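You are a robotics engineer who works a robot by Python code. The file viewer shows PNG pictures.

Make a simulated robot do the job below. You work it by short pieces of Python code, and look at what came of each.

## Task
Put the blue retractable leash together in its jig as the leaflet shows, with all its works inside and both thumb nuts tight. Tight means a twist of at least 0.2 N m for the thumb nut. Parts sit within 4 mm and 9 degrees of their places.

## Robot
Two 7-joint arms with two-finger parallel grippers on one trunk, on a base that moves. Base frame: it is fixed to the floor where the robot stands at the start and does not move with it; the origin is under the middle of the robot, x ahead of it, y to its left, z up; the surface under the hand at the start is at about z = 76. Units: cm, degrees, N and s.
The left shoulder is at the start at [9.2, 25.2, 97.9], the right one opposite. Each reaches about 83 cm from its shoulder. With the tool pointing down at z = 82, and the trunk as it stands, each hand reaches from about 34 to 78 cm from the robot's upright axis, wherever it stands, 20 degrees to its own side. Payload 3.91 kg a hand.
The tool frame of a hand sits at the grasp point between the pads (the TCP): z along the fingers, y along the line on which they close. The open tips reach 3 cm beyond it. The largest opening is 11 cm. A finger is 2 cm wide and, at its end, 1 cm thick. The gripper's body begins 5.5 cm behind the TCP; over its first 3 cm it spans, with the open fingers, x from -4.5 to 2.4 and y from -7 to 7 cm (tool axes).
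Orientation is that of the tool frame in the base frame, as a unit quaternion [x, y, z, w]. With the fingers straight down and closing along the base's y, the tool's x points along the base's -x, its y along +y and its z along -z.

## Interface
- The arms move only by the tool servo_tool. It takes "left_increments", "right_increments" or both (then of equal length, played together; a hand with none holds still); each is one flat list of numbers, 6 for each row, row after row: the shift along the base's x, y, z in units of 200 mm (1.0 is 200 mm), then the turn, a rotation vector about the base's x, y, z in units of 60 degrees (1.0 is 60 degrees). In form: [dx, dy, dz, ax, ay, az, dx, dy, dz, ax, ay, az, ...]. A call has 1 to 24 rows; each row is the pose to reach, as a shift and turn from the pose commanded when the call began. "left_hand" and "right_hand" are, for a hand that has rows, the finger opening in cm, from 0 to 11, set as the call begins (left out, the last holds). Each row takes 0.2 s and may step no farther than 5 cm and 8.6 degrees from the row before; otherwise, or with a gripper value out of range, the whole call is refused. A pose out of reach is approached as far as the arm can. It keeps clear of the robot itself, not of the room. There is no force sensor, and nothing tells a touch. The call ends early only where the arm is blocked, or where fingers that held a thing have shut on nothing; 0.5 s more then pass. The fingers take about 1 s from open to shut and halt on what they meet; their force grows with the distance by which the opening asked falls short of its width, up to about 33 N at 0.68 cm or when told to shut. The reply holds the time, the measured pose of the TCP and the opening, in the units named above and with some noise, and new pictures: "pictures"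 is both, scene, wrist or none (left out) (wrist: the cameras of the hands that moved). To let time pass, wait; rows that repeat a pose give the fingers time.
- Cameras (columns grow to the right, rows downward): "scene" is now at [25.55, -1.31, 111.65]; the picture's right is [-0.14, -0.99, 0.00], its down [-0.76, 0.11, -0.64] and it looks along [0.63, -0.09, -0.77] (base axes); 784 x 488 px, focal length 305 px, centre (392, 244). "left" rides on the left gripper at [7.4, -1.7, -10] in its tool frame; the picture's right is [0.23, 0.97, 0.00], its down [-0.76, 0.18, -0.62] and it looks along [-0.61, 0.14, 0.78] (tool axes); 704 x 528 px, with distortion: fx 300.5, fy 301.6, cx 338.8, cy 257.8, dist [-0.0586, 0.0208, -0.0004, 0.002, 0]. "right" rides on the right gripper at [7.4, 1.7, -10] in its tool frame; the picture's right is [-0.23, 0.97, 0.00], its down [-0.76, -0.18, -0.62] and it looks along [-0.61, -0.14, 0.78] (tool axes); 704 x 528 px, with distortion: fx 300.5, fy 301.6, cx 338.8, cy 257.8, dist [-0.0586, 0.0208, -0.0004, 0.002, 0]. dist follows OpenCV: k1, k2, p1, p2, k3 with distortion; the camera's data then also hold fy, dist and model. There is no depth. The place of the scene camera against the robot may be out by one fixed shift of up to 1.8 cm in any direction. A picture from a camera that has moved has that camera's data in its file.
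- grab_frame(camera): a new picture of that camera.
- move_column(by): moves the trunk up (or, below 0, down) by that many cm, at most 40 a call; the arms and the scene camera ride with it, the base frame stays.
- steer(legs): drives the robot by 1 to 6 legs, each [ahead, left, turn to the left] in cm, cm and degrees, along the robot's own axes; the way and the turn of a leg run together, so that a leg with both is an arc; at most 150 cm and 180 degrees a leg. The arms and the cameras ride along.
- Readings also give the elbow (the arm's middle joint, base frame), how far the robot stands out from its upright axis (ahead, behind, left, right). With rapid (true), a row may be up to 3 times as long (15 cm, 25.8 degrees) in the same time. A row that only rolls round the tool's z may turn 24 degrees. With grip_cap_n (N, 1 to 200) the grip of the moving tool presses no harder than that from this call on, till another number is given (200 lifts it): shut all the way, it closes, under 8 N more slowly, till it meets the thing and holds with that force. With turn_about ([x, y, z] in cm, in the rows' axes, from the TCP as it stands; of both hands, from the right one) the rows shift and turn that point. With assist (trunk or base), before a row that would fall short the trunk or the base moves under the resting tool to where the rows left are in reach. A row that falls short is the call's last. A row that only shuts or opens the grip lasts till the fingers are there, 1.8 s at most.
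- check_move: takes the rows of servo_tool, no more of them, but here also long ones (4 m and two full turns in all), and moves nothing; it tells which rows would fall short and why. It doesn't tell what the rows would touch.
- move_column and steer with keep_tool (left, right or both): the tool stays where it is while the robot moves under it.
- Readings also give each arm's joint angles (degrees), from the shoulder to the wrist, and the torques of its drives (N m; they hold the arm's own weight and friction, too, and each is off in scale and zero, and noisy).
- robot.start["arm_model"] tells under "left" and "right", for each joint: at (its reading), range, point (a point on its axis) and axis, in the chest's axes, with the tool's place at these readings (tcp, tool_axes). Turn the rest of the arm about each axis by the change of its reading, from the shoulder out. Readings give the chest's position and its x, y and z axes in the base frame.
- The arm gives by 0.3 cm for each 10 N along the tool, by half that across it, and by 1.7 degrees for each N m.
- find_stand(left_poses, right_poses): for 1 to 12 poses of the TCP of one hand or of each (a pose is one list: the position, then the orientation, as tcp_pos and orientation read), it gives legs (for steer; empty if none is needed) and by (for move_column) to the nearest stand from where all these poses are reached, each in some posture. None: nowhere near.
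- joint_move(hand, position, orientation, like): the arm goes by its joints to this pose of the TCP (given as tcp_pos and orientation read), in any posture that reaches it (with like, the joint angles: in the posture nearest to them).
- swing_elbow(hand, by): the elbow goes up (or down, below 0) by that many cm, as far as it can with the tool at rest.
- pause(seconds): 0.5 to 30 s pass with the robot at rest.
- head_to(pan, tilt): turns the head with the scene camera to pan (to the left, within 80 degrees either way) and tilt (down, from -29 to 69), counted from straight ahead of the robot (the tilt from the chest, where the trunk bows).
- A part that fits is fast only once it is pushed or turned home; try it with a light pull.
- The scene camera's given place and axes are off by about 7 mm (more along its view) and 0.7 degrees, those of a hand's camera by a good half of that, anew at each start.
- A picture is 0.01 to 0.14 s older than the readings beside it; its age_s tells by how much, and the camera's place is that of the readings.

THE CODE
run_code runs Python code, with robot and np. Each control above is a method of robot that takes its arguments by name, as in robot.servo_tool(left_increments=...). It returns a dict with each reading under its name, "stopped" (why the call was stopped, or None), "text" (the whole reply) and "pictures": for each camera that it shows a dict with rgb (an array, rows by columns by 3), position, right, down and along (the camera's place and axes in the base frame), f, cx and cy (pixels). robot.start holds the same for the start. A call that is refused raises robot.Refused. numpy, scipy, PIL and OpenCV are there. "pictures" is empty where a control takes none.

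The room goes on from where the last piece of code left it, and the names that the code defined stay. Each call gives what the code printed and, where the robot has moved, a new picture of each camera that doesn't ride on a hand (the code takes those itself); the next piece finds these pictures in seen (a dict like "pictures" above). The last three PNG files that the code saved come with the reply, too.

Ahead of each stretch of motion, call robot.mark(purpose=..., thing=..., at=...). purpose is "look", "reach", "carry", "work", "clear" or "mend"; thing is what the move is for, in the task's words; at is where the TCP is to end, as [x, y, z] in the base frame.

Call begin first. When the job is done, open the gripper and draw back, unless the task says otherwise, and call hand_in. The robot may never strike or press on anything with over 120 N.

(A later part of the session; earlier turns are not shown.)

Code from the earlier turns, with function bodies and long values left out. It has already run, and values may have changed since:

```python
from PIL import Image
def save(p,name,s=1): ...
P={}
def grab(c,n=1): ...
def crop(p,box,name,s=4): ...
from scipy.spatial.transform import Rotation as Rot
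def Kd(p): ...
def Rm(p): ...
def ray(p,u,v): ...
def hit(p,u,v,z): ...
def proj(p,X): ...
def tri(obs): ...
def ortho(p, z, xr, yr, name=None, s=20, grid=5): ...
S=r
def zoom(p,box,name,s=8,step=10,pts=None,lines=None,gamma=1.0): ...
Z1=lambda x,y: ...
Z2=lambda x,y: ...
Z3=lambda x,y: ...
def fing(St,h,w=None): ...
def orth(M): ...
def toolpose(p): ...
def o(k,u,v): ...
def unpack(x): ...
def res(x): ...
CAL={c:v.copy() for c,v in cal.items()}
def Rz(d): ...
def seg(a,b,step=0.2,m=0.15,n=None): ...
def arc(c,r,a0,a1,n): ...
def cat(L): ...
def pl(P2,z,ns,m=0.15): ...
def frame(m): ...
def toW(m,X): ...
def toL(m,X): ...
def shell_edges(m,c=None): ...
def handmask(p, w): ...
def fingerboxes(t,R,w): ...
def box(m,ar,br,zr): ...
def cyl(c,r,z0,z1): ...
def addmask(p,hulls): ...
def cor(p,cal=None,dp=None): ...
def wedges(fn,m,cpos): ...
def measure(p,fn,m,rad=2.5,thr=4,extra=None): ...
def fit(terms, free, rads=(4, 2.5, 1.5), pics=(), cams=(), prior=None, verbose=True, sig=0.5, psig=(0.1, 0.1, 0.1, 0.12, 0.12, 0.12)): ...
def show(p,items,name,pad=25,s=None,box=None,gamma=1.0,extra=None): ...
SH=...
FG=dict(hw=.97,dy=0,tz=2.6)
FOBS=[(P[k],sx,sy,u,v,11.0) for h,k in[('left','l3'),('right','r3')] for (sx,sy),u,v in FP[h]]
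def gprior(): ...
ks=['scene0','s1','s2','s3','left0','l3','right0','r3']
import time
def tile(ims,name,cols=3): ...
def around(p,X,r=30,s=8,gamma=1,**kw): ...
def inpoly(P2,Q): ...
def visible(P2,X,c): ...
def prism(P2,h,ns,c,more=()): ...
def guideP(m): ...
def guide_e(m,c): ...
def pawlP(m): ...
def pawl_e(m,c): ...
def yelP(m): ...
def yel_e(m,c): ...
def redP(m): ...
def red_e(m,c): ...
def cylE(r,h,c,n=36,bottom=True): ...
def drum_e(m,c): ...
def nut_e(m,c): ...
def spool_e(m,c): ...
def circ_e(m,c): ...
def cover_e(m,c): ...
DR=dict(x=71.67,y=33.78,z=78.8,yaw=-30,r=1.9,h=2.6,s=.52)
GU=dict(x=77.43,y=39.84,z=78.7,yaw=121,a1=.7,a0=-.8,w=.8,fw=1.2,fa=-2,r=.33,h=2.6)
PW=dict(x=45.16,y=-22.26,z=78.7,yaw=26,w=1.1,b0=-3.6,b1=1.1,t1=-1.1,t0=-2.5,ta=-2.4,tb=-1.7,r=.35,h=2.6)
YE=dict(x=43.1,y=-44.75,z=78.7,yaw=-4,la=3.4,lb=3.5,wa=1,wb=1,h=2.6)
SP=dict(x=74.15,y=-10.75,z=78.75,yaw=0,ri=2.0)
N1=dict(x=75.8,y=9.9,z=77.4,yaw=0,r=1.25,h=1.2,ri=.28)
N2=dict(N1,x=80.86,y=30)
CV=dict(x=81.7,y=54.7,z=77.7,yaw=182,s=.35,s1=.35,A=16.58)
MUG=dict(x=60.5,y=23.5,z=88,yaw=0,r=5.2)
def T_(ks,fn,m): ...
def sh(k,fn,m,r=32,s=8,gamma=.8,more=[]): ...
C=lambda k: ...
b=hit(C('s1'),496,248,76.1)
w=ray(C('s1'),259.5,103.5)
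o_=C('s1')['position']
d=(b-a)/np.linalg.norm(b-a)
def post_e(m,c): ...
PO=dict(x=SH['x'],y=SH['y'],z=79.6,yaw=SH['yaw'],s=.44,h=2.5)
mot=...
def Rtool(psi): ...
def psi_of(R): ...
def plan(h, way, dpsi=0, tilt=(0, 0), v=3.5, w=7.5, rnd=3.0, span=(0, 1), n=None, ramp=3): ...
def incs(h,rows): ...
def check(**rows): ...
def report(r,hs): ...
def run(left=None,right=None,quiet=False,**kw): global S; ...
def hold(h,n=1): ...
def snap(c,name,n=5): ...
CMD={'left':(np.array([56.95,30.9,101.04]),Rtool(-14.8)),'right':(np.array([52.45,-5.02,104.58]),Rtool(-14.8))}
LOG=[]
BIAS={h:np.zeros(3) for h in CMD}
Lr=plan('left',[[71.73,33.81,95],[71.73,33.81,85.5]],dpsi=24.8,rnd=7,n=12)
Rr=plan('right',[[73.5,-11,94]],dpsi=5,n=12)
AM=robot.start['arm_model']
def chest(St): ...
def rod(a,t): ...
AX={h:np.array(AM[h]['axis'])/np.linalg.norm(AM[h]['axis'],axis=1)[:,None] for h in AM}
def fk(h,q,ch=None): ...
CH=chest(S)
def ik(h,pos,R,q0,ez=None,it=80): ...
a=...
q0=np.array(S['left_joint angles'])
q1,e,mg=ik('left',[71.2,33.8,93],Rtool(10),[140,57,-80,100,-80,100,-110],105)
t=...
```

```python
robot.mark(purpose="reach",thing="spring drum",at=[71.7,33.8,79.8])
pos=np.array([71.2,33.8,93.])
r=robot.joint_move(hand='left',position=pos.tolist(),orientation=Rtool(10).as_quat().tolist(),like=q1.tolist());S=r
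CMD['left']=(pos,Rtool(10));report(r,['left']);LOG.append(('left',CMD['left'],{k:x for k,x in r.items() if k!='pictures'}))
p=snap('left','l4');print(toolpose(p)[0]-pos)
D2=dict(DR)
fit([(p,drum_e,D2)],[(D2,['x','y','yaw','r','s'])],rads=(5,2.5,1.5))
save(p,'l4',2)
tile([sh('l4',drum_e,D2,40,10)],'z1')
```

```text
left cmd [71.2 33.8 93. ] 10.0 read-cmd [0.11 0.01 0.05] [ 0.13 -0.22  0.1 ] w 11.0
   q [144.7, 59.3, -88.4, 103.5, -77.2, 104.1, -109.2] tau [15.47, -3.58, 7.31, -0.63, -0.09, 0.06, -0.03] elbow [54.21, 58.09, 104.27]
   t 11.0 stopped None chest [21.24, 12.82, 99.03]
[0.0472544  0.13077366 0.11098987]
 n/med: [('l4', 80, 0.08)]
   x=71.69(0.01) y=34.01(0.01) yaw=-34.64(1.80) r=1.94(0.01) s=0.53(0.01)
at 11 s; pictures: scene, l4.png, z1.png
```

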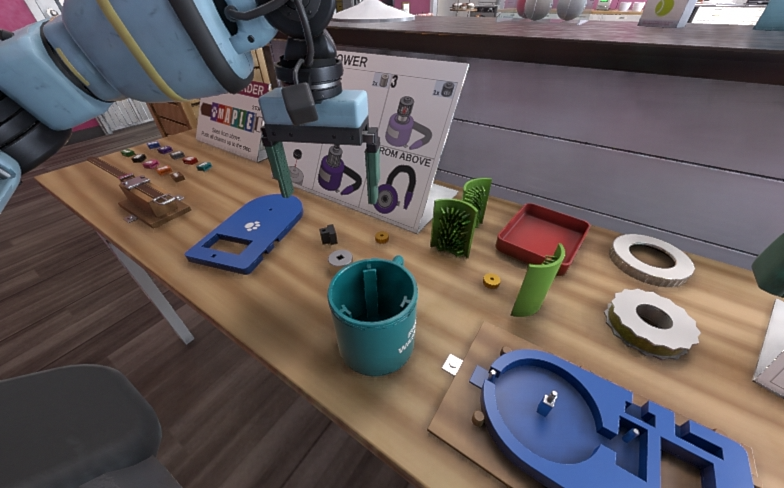

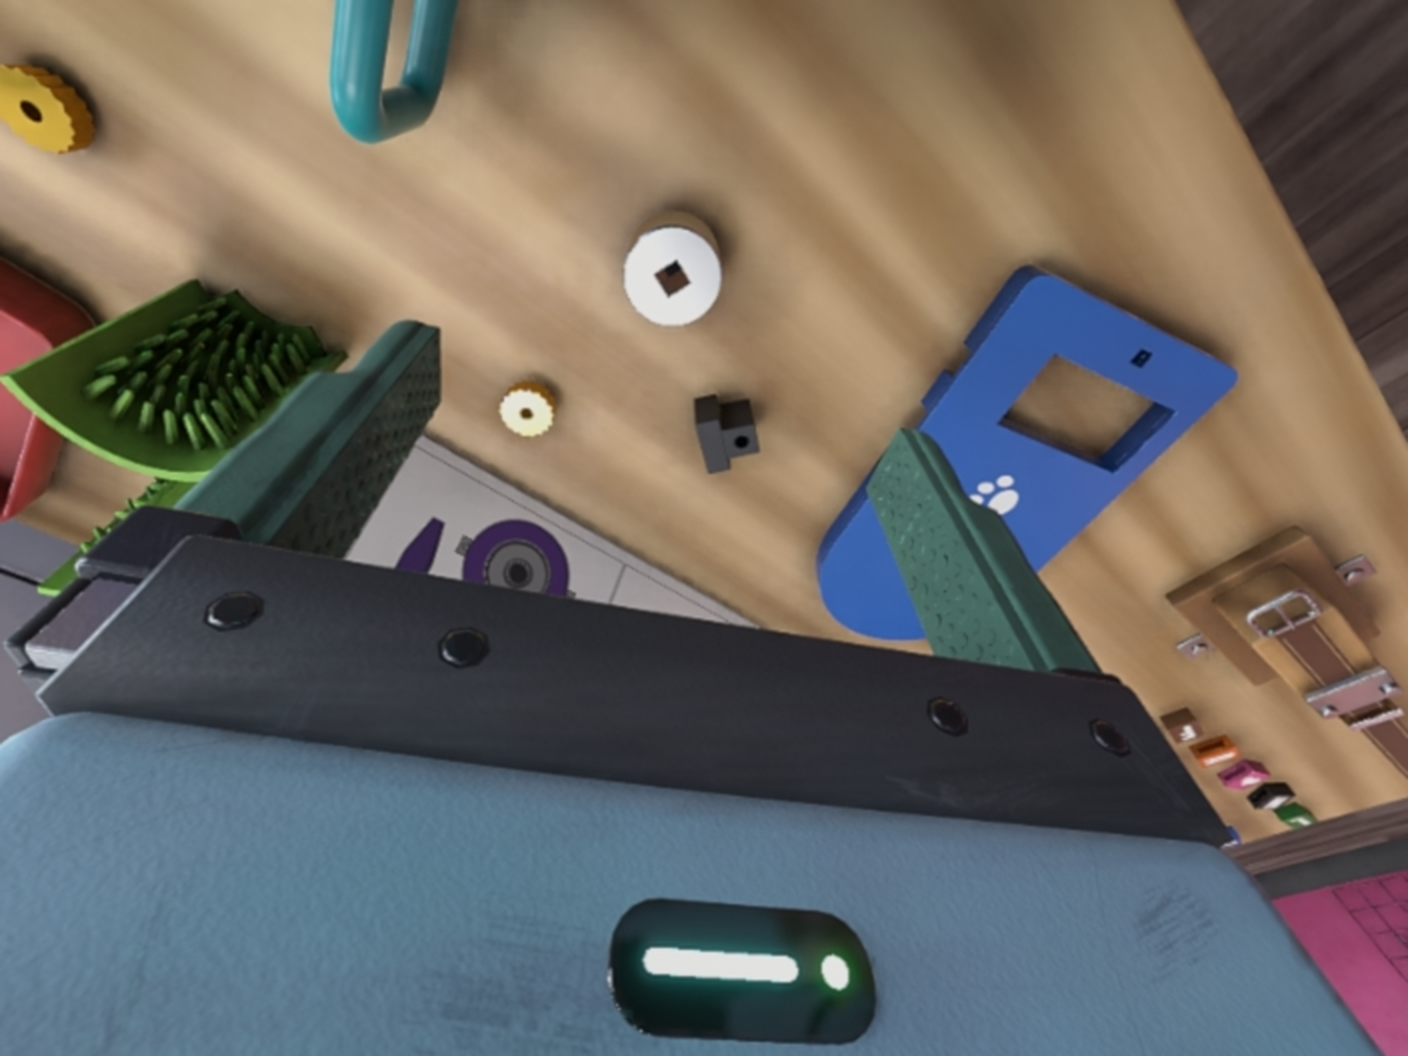

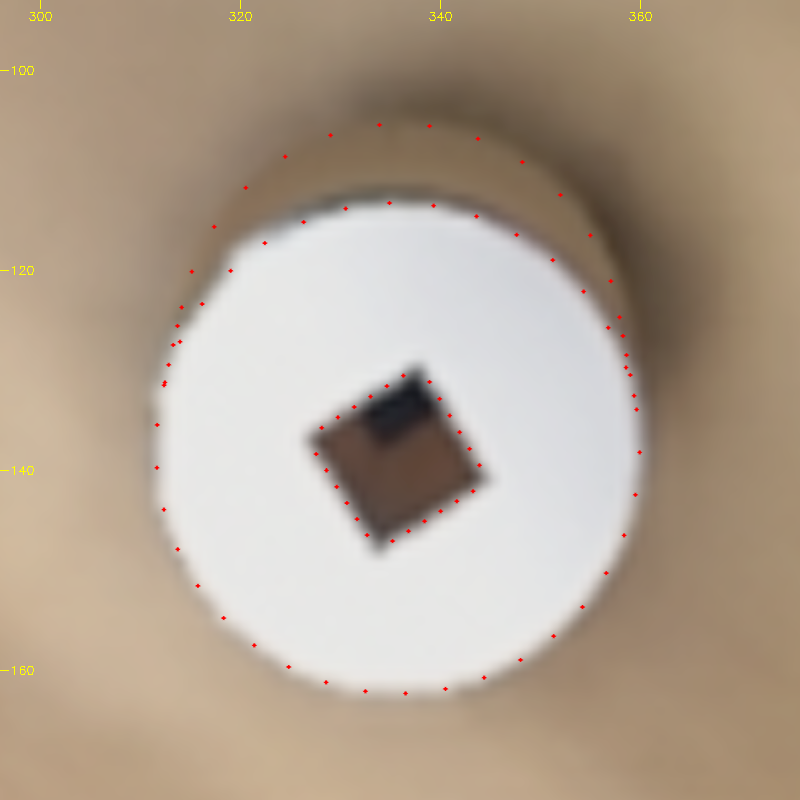

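```python
snap('scene','s4')
r=run(left=plan('left',[[71.68,33.85,86],[71.68,33.85,79.8]],v=3),left_hand=6.0)
p=snap('left','l5');print(toolpose(p)[0]-CMD['left'][0])
snap('scene','s5')
D2=dict(DR,s=.53,yaw=-34.5)
fit([(p,drum_e,D2)],[(D2,['x','y','z'])],rads=(8,4),verbose=False)
fit([(p,drum_e,D2)],[(D2,['x','y','z','yaw','s','h'])],rads=(2.5,1.5))
show(p,[(drum_e,D2),(guide_e,GU),(nut_e,N2)],'z1',box=(150,120,550,340),s=4)
```

```text
left cmd [71.68 33.85 79.8 ] 10.0 read-cmd [-0.07 -0.13 -0.02] [0.08 0.35 0.21] w 5.99
   q [132.1, 61.9, -94.9, 107.8, -87.5, 89.1, -109.4] tau [15.19, -1.13, 7.77, 0.35, -0.09, -0.04, -0.04] elbow [54.14, 59.18, 99.18]
   t 13.0 stopped None chest [21.24, 12.83, 99.03]
[-0.08142476 -0.00475502 -0.06811952]
 n/med: [('l5', 78, 0.07)]
   x=71.70(0.02) y=33.89(0.01) z=78.56(0.03) yaw=-34.09(1.05) s=0.55(0.01) h=2.74(0.04)
at 13 s; pictures: scene, z1.png
```

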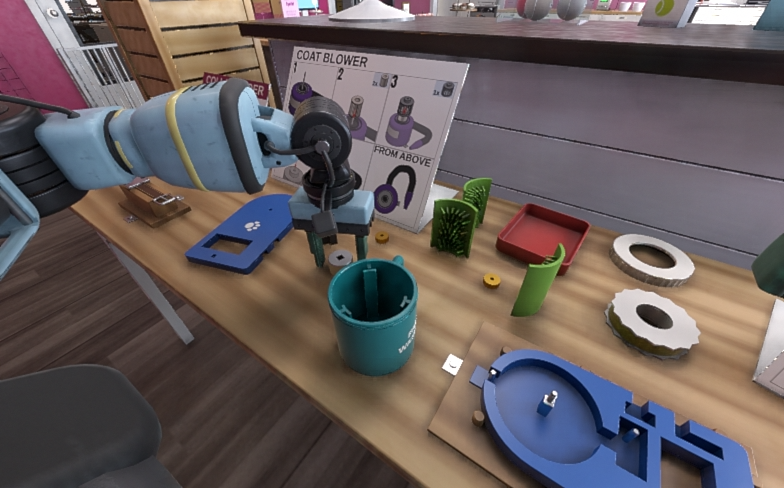

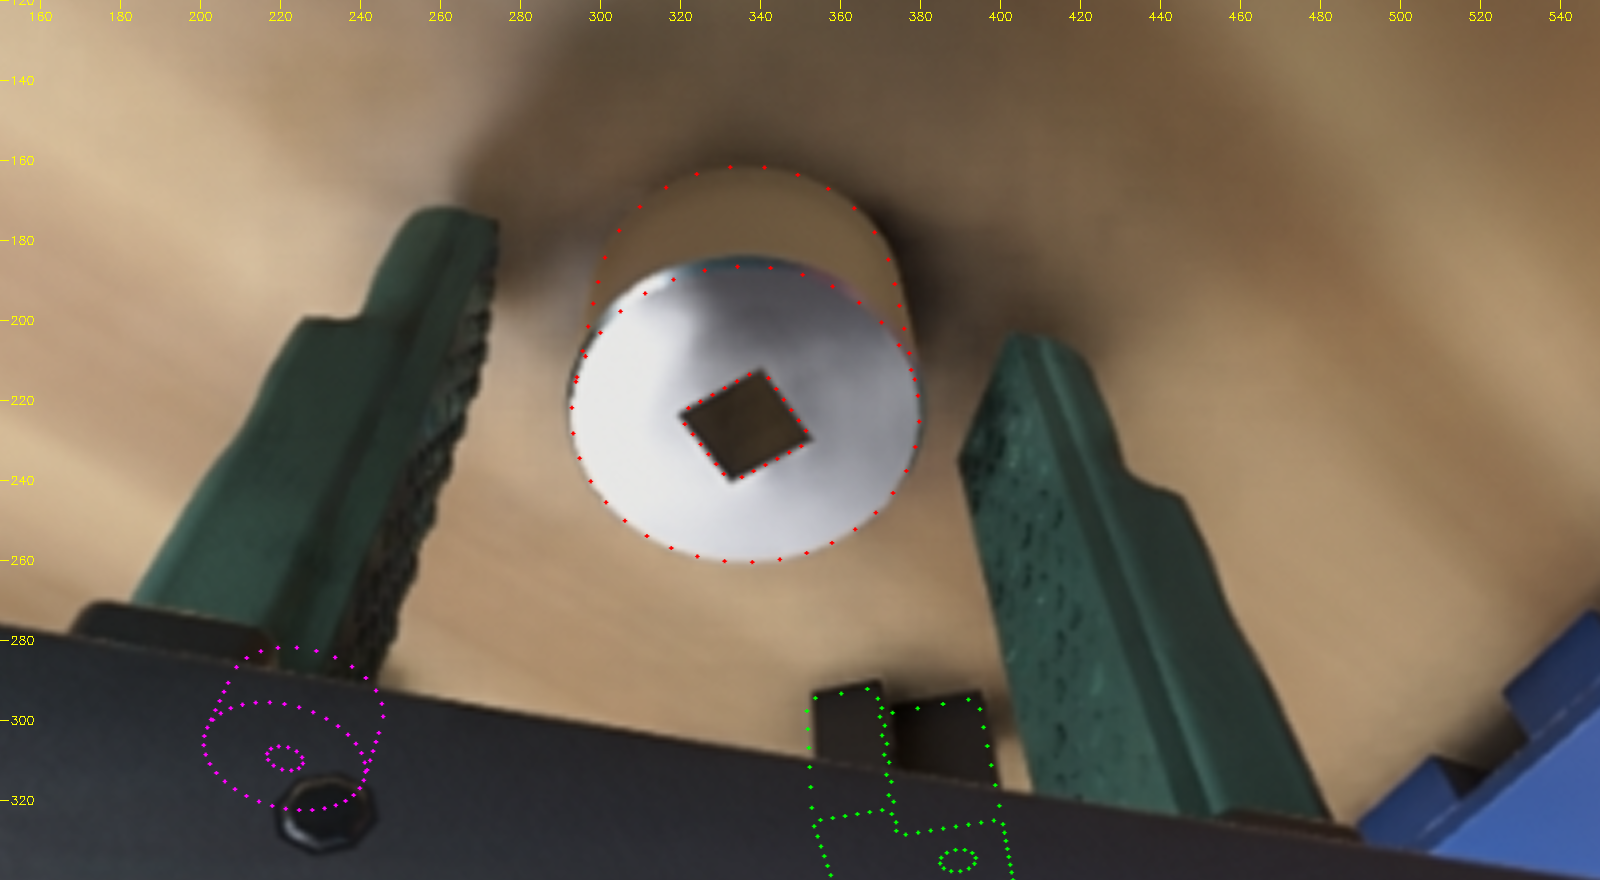

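```python
r=run(left=hold('left'),left_hand=0,grip_cap_n=20)
p=snap('left','l6');print(toolpose(p)[0]-CMD['left'][0])
def drum_e(m,c):
    s=m['s'];ch=m['ch'];az=np.degrees(np.arctan2(c[1],c[0]))
    L=cylE(m['r'],m['h'],c)[1:]+[arc([0,0,0],m['r']-ch,az+95,az+265,30)]+pl([(s,-s),(s,s),(-s,s),(-s,-s)],0,[10]*4,.12)
    return cat(L)
DR.update(ch=.03,s=.55,yaw=-34.2);D3=dict(D2,ch=.03)
fit([(p,drum_e,D3)],[(D3,['x','y','z','yaw'])],rads=(5,2.5,1.5))
t,R=toolpose(p)
fl=[np.array([[.98,s*(p['w']/2+.05),-3],[.98,s*(p['w']/2+.05),FG['tz']],[-.98,s*(p['w']/2+.05),FG['tz']],[-.98,s*(p['w']/2+.05),-3]])@R.T+t for s in(1,-1)]
show(p,[(drum_e,D3)],'z1',box=(250,145,430,275),s=8,extra=fl,gamma=.8)
tile([zoom(P['l5'],(250,160,300,230),None,12,10,gamma=.7),zoom(P['l5'],(375,190,425,260),None,12,10,gamma=.7)],'z2')
print('in tool',R.T@(frame(D3)[0]-t))
```

```text
left cmd [71.68 33.85 79.8 ] 10.0 read-cmd [-0.07 -0.13 -0.03] [0.09 0.24 0.21] w 3.9
   q [132.1, 61.9, -94.9, 107.8, -87.6, 89.1, -109.3] tau [15.34, -1.7, 7.73, 0.02, -0.08, 0.06, -0.04] elbow [53.93, 58.95, 99.51]
   t 14.2 stopped None chest [21.24, 12.83, 99.03]
[-0.08896092 -0.00324629 -0.07597941]
 n/med: [('l6', 75, 0.11)]
   x=71.63(0.02) y=33.84(0.01) z=78.68(0.03) yaw=-34.31(0.83)
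in tool [-0.0461527  -0.01322809  1.04401538]
at 14 s; pictures: scene, z1.png, z2.png
```

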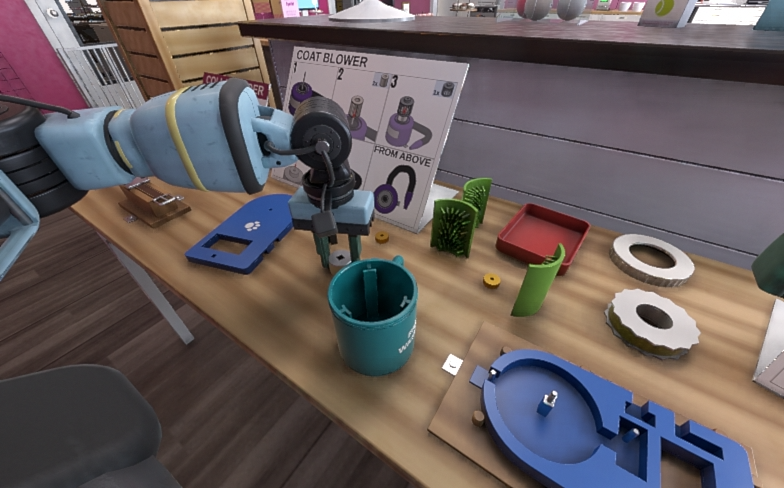

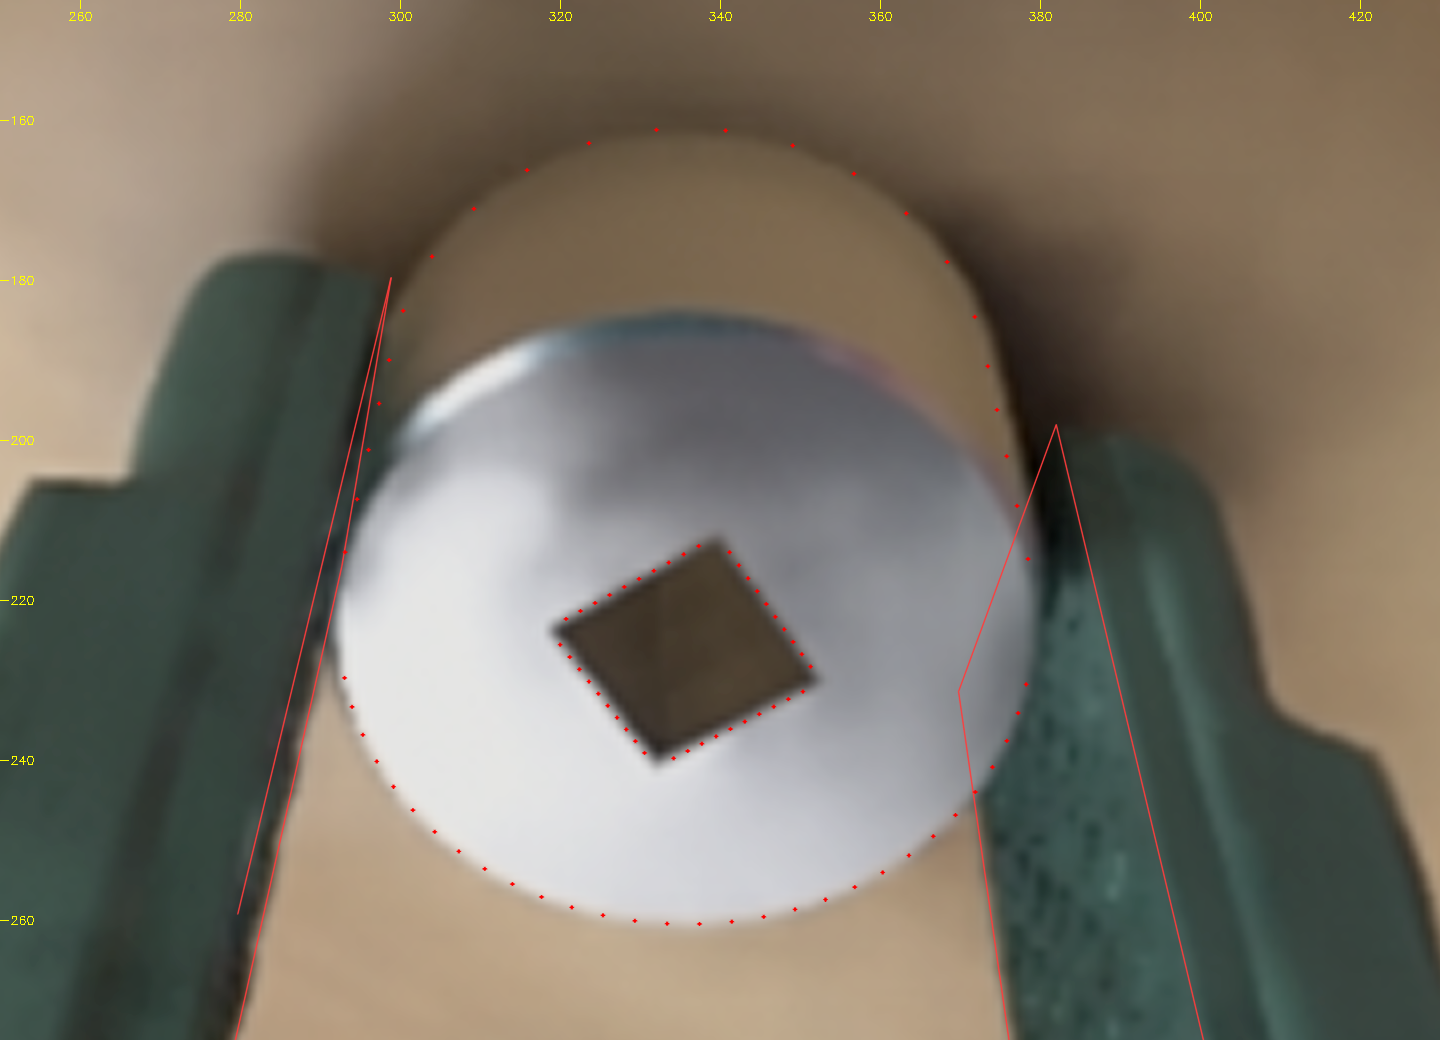

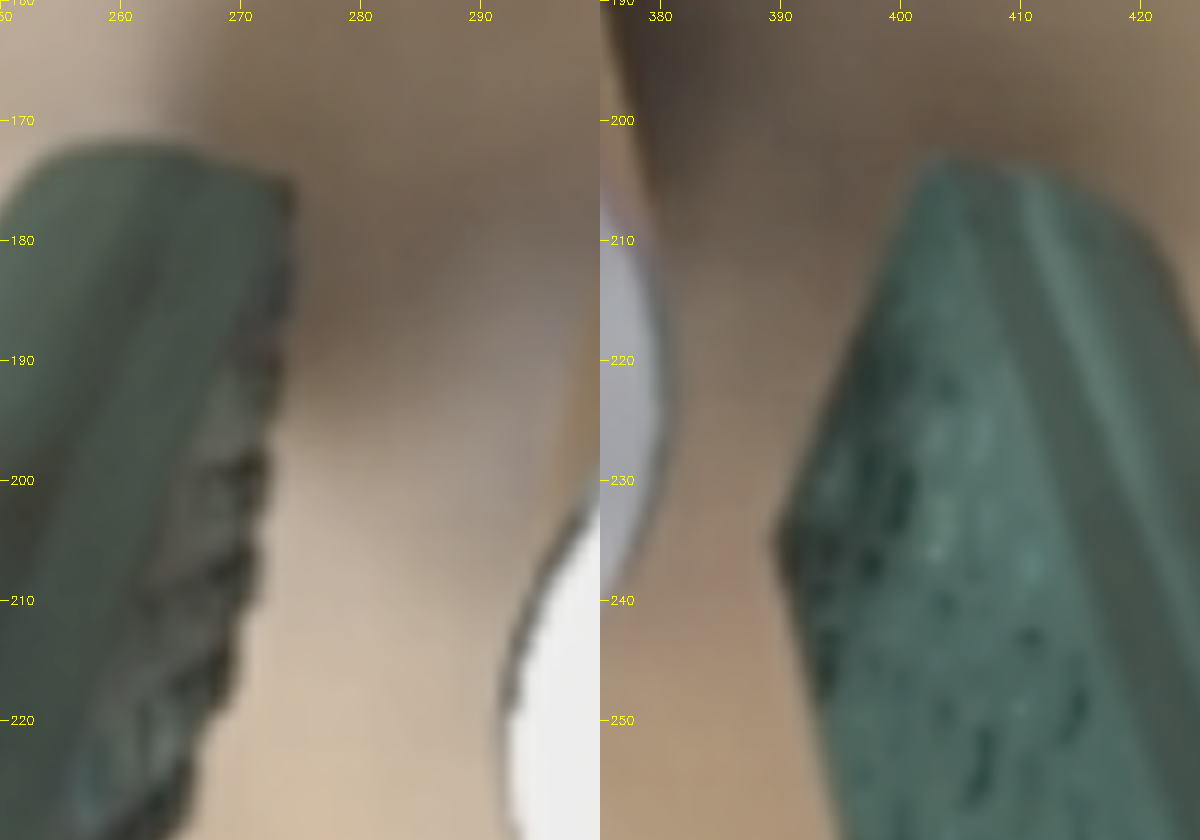

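```python
FOBS+=[(P['l5'],1,-1,274.5,175,5.99),(P['l5'],1,1,402.3,202.3,5.99),(P['l5'],-1,1,389.3,235,5.99)]
Lr=plan('left',[[71.68,33.85,92.8],[57.72,3.2,92.8],[57.72,3.2,85.5]],dpsi=19.2,rnd=5,span=(.15,.9))
Rr=plan('right',[[73.5,-11,94]],dpsi=5,n=11)
print(len(Lr));Rr+=[Rr[-1]]*(len(Lr)-len(Rr))
rc=robot.check_move(left_increments=incs('left',Lr),right_increments=incs('right',Rr));print(rc['text'])
if 'every row' in rc['text']:
    robot.mark(purpose="carry",thing="spring drum",at=[57.7,3.2,80.8])
    r=run(left=Lr,right=Rr)
    for c,n in[('left','l7'),('right','r7'),('scene','s7')]: snap(c,n);save(P[n],n,2)
    print(toolpose(P['l7'])[0]-CMD['left'][0],toolpose(P['r7'])[0]-CMD['right'][0])
```

```text
18
every row is in reach
left cmd [57.72  3.2  85.5 ] 29.2 read-cmd [ 0.04 -0.05 -0.12] [ 0.14 -0.08 -0.13] w 3.94
   q [141.1, 14.3, -94.2, 103.1, -76.8, 86.4, -48.3] tau [18.85, 0.56, 7.95, -0.87, -0.01, 0.06, 0.0] elbow [61.55, 33.45, 105.77]
right cmd [ 73.5 -11.   94. ] -9.8 read-cmd [-0.08  0.05  0.06] [-0.01 -0.11 -0.18] w 11.02
   q [141.0, 12.2, -87.1, 57.5, -81.4, 102.3, -138.3] tau [22.74, 2.25, 5.13, -0.87, 0.23, 0.17, 0.12] elbow [46.23, -24.27, 106.0]
   t 18.3 stopped None chest [21.25, 12.82, 99.01]
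[ 0.02398927 -0.00939407 -0.10992332] [-0.02494449 -0.04440181  0.01774116]
at 18 s; pictures: scene, l7.png, r7.png, s7.png
```

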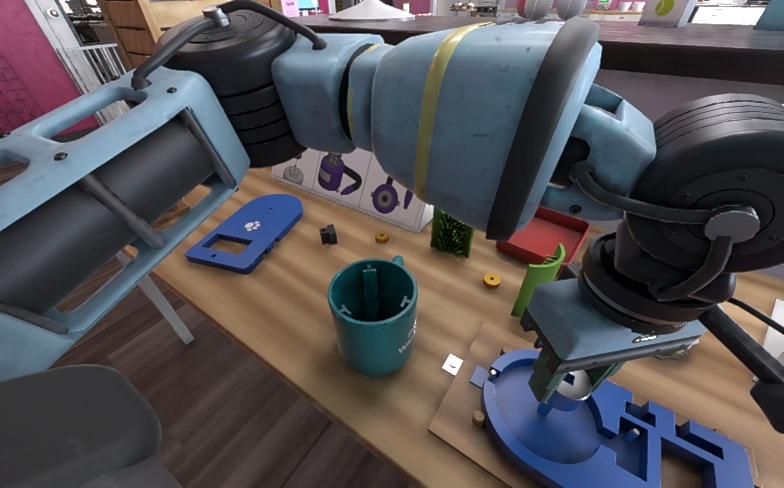

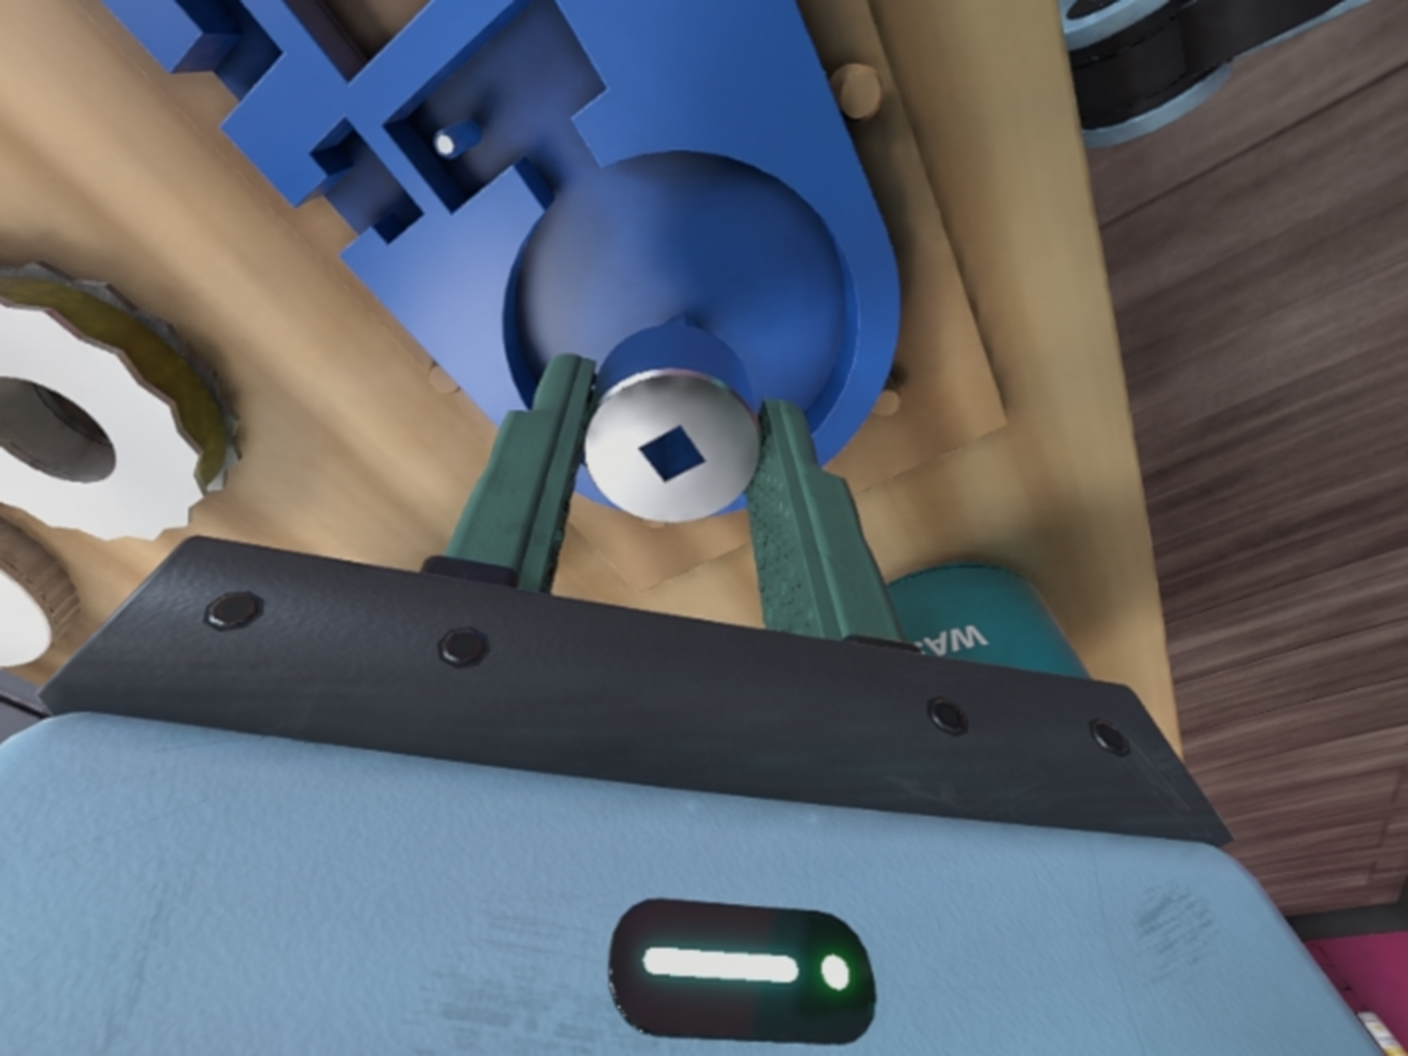

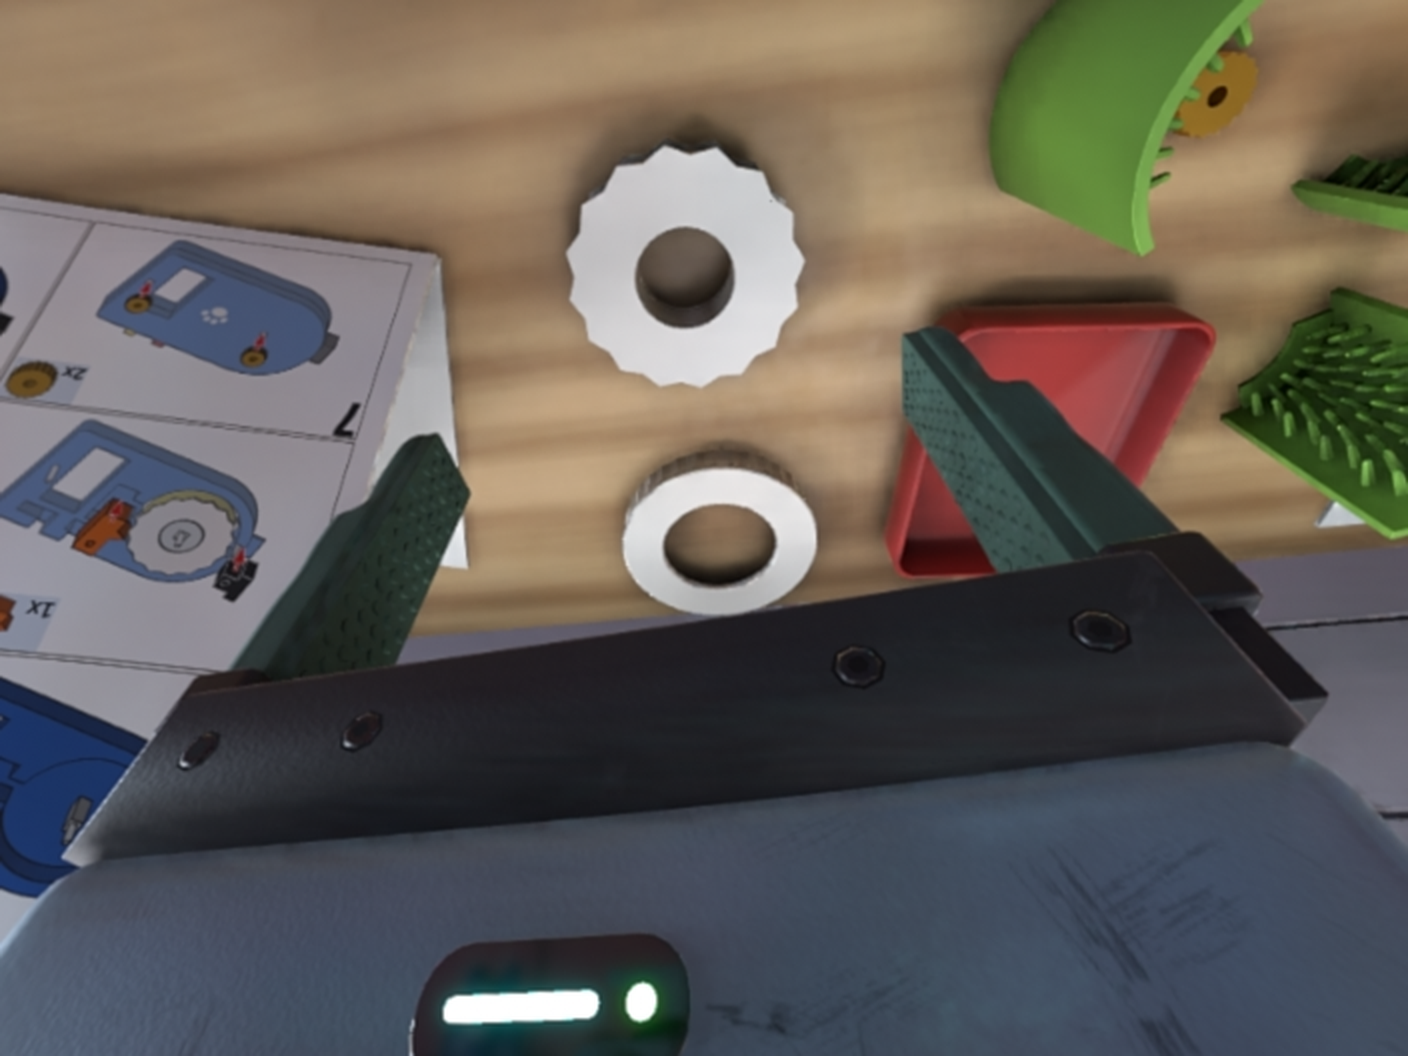

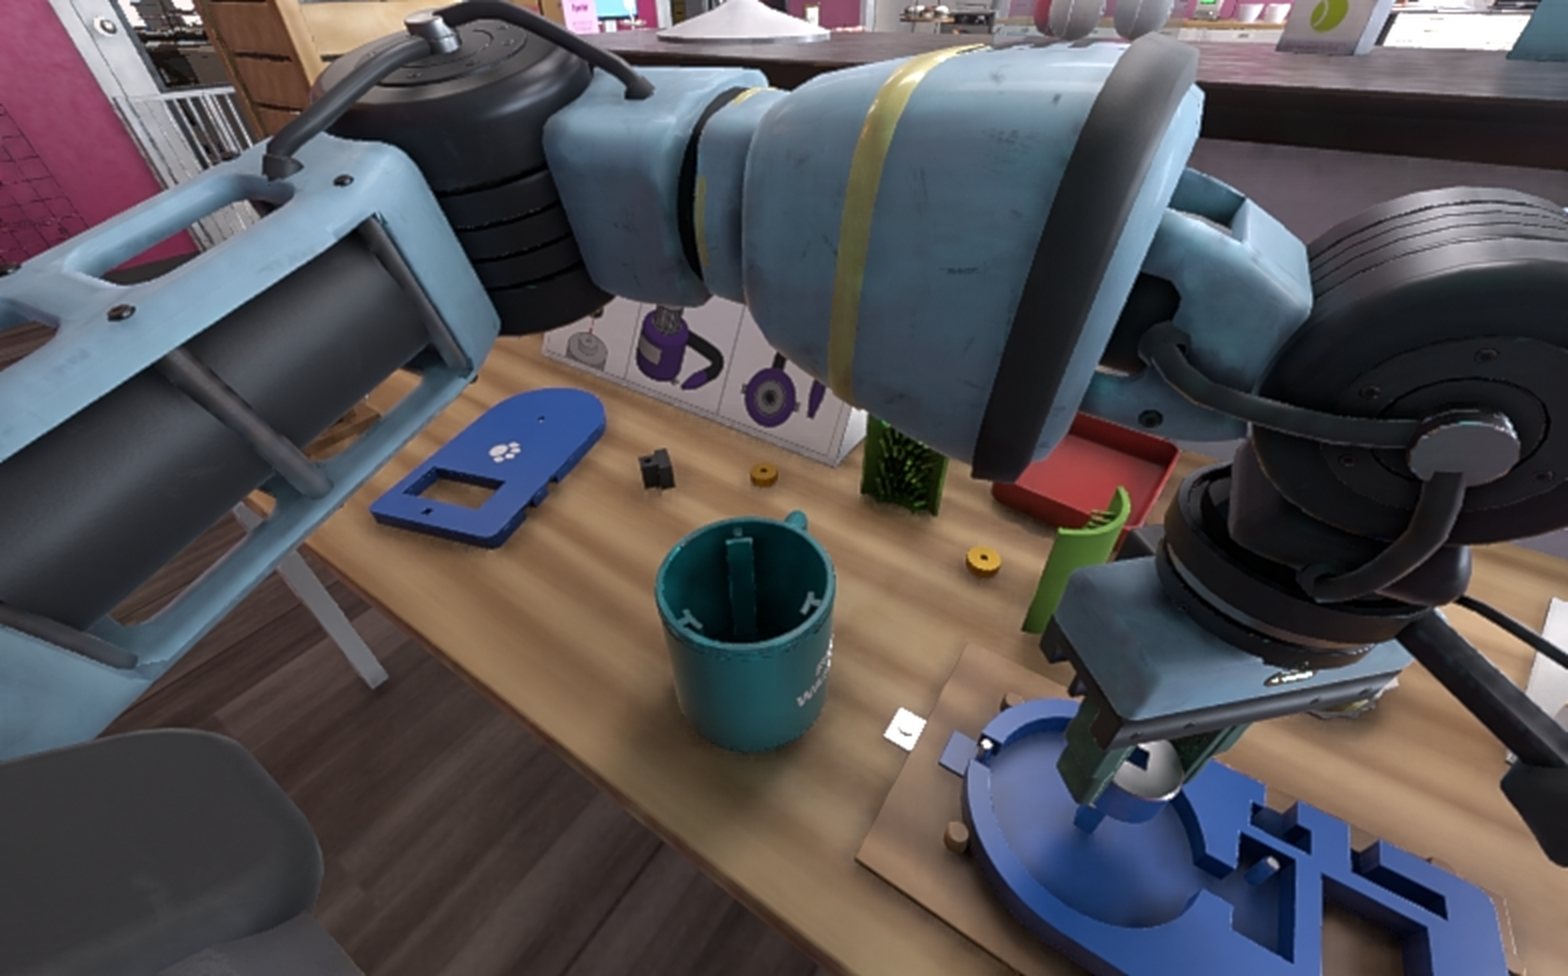

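```python
def attach(m,p):
    # pose of a held part in the frame of the hand's camera
    q=cor(p);t,R=frame(m);return Rm(q)@(t-q['position']),Rm(q)@R
def predict(m,att,p,level=True):
    q=cor(p);t=q['position']+Rm(q).T@att[0];R=Rm(q).T@att[1]
    n=dict(m,x=t[0],y=t[1],z=t[2],yaw=np.degrees(np.arctan2(R[1,0]-R[0,1],R[0,0]+R[1,1])))
    rv=np.degrees(Rot.from_matrix(R@Rz(n['yaw']).T).as_rotvec());n['rx'],n['ry']=(0,0) if level else rv[:2]
    return n
att=attach(D3,P['l6']);D4=predict(D3,att,P['l7'])
occ=[cyl([D4['x'],D4['y']],2.0,D4['z']-2.7,D4['z'])]
N1.update(z=77.3,h=1.1);N2.update(z=77.3,h=1.1)
def nut_e(m,c): return cat([arc([0,0,0],m['r'],0,350,36),arc([0,0,0],m['ri'],0,340,18)])
for k in['l4','l5','r7','l7','s7']:
    tt={'l4':[(drum_e,DR),(guide_e,GU),(cover_e,CV)],'l5':[(drum_e,DR)],'r7':[(spool_e,SP)],'l7':[(shell_edges,SH)],'s7':[(shell_edges,SH)]}[k]
    fit([(P[k],fn,m,occ if k in('l7','s7') else None) for fn,m in tt],[],rads=(6,3),pics=[P[k]])
fit(T_(['l4','l3','s3'],nut_e,N1),[(N1,['x','y','z','r','ri'])],rads=(5,3,1.5));fit(T_(['l4','l3','s3','r3'],nut_e,N2),[(N2,['x','y','z','r','ri'])],rads=(4,2,1.5))
GT=T_(ks,shell_edges,SH)+[(P[k],shell_edges,SH,occ) for k in['l7','s7']]+T_(['l3','s3','l4','l5'],drum_e,DR)+T_(['l3','right0','l4','s7'],guide_e,GU)+T_(['l3','s3','l4','s7','scene0'],cover_e,CV)\
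 +T_(['r3','l3','s1','scene0','s2','s3','r7','l7'],spool_e,SP)+T_(['l4','l3','s3'],nut_e,N1)+T_(['l4','l3','s3','r3'],nut_e,N2)+T_(['r3','right0','s1','scene0'],pawl_e,PW)+T_(['r3','right0','s1','scene0'],yel_e,YE)
PT={}
GP=ks+['l4','l5','l7','r7','s7']
t0=time.time()
fit(GT,[(SH,['x','y','z','yaw']),(FG,list(FG)),(DR,['x','y','z','r','h'])]+[(m,['x','y','z','yaw']) for m in(GU,CV,PW,YE)]+[(m,'xyz') for m in(SP,N1,N2)],rads=(2,1.5),pics=[P[k] for k in GP],cams=list(CAL),prior=gprior)
print(time.time()-t0)
D4=predict(dict(D3,r=DR['r'],h=DR['h']),att,P['l7'])
fit(T_(['l7','s7'],drum_e,D4),[(D4,['x','y','z','yaw','r'])],rads=(2.5,1.5))
print('rel',toL(SH,frame(D4)[0]),frame(D4)[0]-frame(SH)[0])
tile([sh('l7',drum_e,D4,64,6,more=[(shell_edges,SH)]),sh('s7',drum_e,D4,48,8,more=[(shell_edges,SH)])],'z1')
Image.fromarray(zoom(P['r7'],(0,200,150,310),None,10,0)).rotate(180).save('z2.png')
```

```text
n/med: [('l4', 92, 0.29), ('l4', 97, 0.19), ('l4', 153, 0.19)]
   dp l4 [ 0.03 -0.17 -0.09  0.01 -0.05 -0.15]
 n/med: [('l5', 91, 0.17)]
   dp l5 [ 0.11 -0.05  0.01 -0.03 -0.05 -0.02]
 n/med: [('r7', 60, 0.35)]
   dp r7 [ 0.1   0.03 -0.16  0.03 -0.02  0.01]
 n/med: [('l7', 186, 0.19)]
   dp l7 [ 0.04 -0.15  0.02 -0.07 -0.05  0.05]
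 n/med: [('s7', 236, 0.12)]
   dp s7 [-0.06  0.05 -0.02  0.03  0.04  0.03]
 n/med: [('l4', 42, 0.14), ('l3', 39, 0.21), ('s3', 54, 0.12)]
   x=75.78(0.01) y=9.94(0.02) z=77.45(0.02) r=1.24(0.01) ri=0.29(0.01)
 n/med: [('l4', 54, 0.08), ('l3', 54, 0.1), ('s3', 54, 0.08), ('r3', 54, 0.17)]
   x=80.81(0.02) y=29.98(0.01) z=77.45(0.02) r=1.25(0.01) ri=0.27(0.01)
 n/med: [('scene0', 373, 0.13), ('s1', 373, 0.1), ('s2', 373, 0.15), ('s3', 294, 0.11), ('left0', 219, 0.14), ('l3', 187, 0.1), ('right0', 301, 0.11), ('r3', 373, 0.1), ('l7', 184, 0.18), ('s7', 236, 0.12), ('l3', 90, 0.27), ('s3', 83, 0.24), ('l4', 90, 0.17), ('l5', 91, 0.09), ('l3', 101, 0.12), ('right0', 95, 0.15), ('l4', 108, 0.2), ('s7', 106, 0.1), ('l3', 137, 0.08), ('s3', 209, 0.09), ('l4', 154, 0.19), ('s7', 208, 0.11), ('scene0', 124, 0.12), ('r3', 60, 0.07), ('l3', 35, 0.04), ('s1', 60, 0.1), ('scene0', 60, 0.15), ('s2', 60, 0.1), ('s3', 60, 0.13), ('r7', 60, 0.16), ('l7', 41, 0.23), ('l4', 42, 0.13), ('l3', 39, 0.15), ('s3', 54, 0.14), ('l4', 54, 0.1), ('l3', 54, 0.08), ('s3', 54, 0.1), ('r3', 54, 0.14), ('r3', 120, 0.11), ('right0', 121, 0.11), ('s1', 122, 0.1), ('scene0', 121, 0.13), ('r3', 97, 0.13), ('right0', 96, 0.13), ('s1', 94, 0.14), ('scene0', 95, 0.19)]
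   x=57.71(0.05) y=3.25(0.04) z=78.77(0.17) yaw=-105.09(0.06)
   hw=0.98(0.01) dy=0.09(0.03) tz=2.75(0.17)
   x=71.71(0.06) y=33.92(0.04) z=78.84(0.17) r=1.96(0.01) h=2.62(0.04)
   x=77.39(0.06) y=39.98(0.05) z=78.82(0.17) yaw=127.69(0.28)
   x=81.65(0.07) y=54.80(0.05) z=77.72(0.17) yaw=181.97(0.09)
   x=45.08(0.06) y=-22.23(0.04) z=78.72(0.17) yaw=24.63(0.15)
   x=42.99(0.08) y=-44.80(0.06) z=78.69(0.17) yaw=-7.25(0.21)
   x=74.12(0.06) y=-10.66(0.04) z=78.86(0.17)
   x=75.81(0.06) y=9.98(0.05) z=77.54(0.17)
   x=80.83(0.06) y=30.08(0.05) z=77.55(0.17)
   dp scene0 [ 0.07 -0.08 -0.05  0.01 -0.02  0.  ]
   dp s1 [-0.14 -0.11  0.08  0.06  0.06  0.01]
   dp s2 [-0.04  0.11  0.03 -0.01  0.02 -0.01]
   dp s3 [-0.06  0.08 -0.02  0.02 -0.03  0.  ]
   dp left0 [-0.04 -0.02 -0.07  0.04  0.07  0.02]
   dp l3 [ 0.11  0.05  0.07  0.04 -0.08  0.12]
   dp right0 [ 0.02  0.09  0.12  0.03 -0.    0.05]
   dp r3 [-0.07  0.03  0.13  0.02  0.01 -0.06]
   dp l4 [ 0.04 -0.08 -0.02  0.01 -0.02 -0.02]
   dp l5 [ 0.09  0.05  0.11  0.   -0.07 -0.  ]
   dp l7 [ 0.05 -0.07  0.01 -0.08 -0.06  0.02]
   dp r7 [ 0.15  0.03 -0.29  0.05 -0.01  0.01]
   dp s7 [-0.06  0.07 -0.04  0.02 -0.05  0.  ]
   cal scene [ 0.08  1.22  0.72  0.08  0.53 -0.13] [0.06 0.13 0.12 0.06 0.07 0.07]
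   cal left [ 0.08  0.32 -0.04  0.48 -0.25  0.26] [0.02 0.1  0.13 0.08 0.07 0.06]
   cal right [ 0.3   0.24  0.2  -0.02 -0.06  0.31] [0.03 0.11 0.13 0.1  0.09 0.08]
28.13663339614868
 n/med: [('l7', 75, 0.12), ('s7', 18, 0.18)]
   x=57.81(0.01) y=3.10(0.01) z=84.43(0.03) yaw=-15.53(0.83) r=1.96(0.01)
rel [0.12010673 0.13953965 5.65423029] [ 0.10344937 -0.15229959  5.65423029]
at 18 s; pictures: z1.png, z2.png
```

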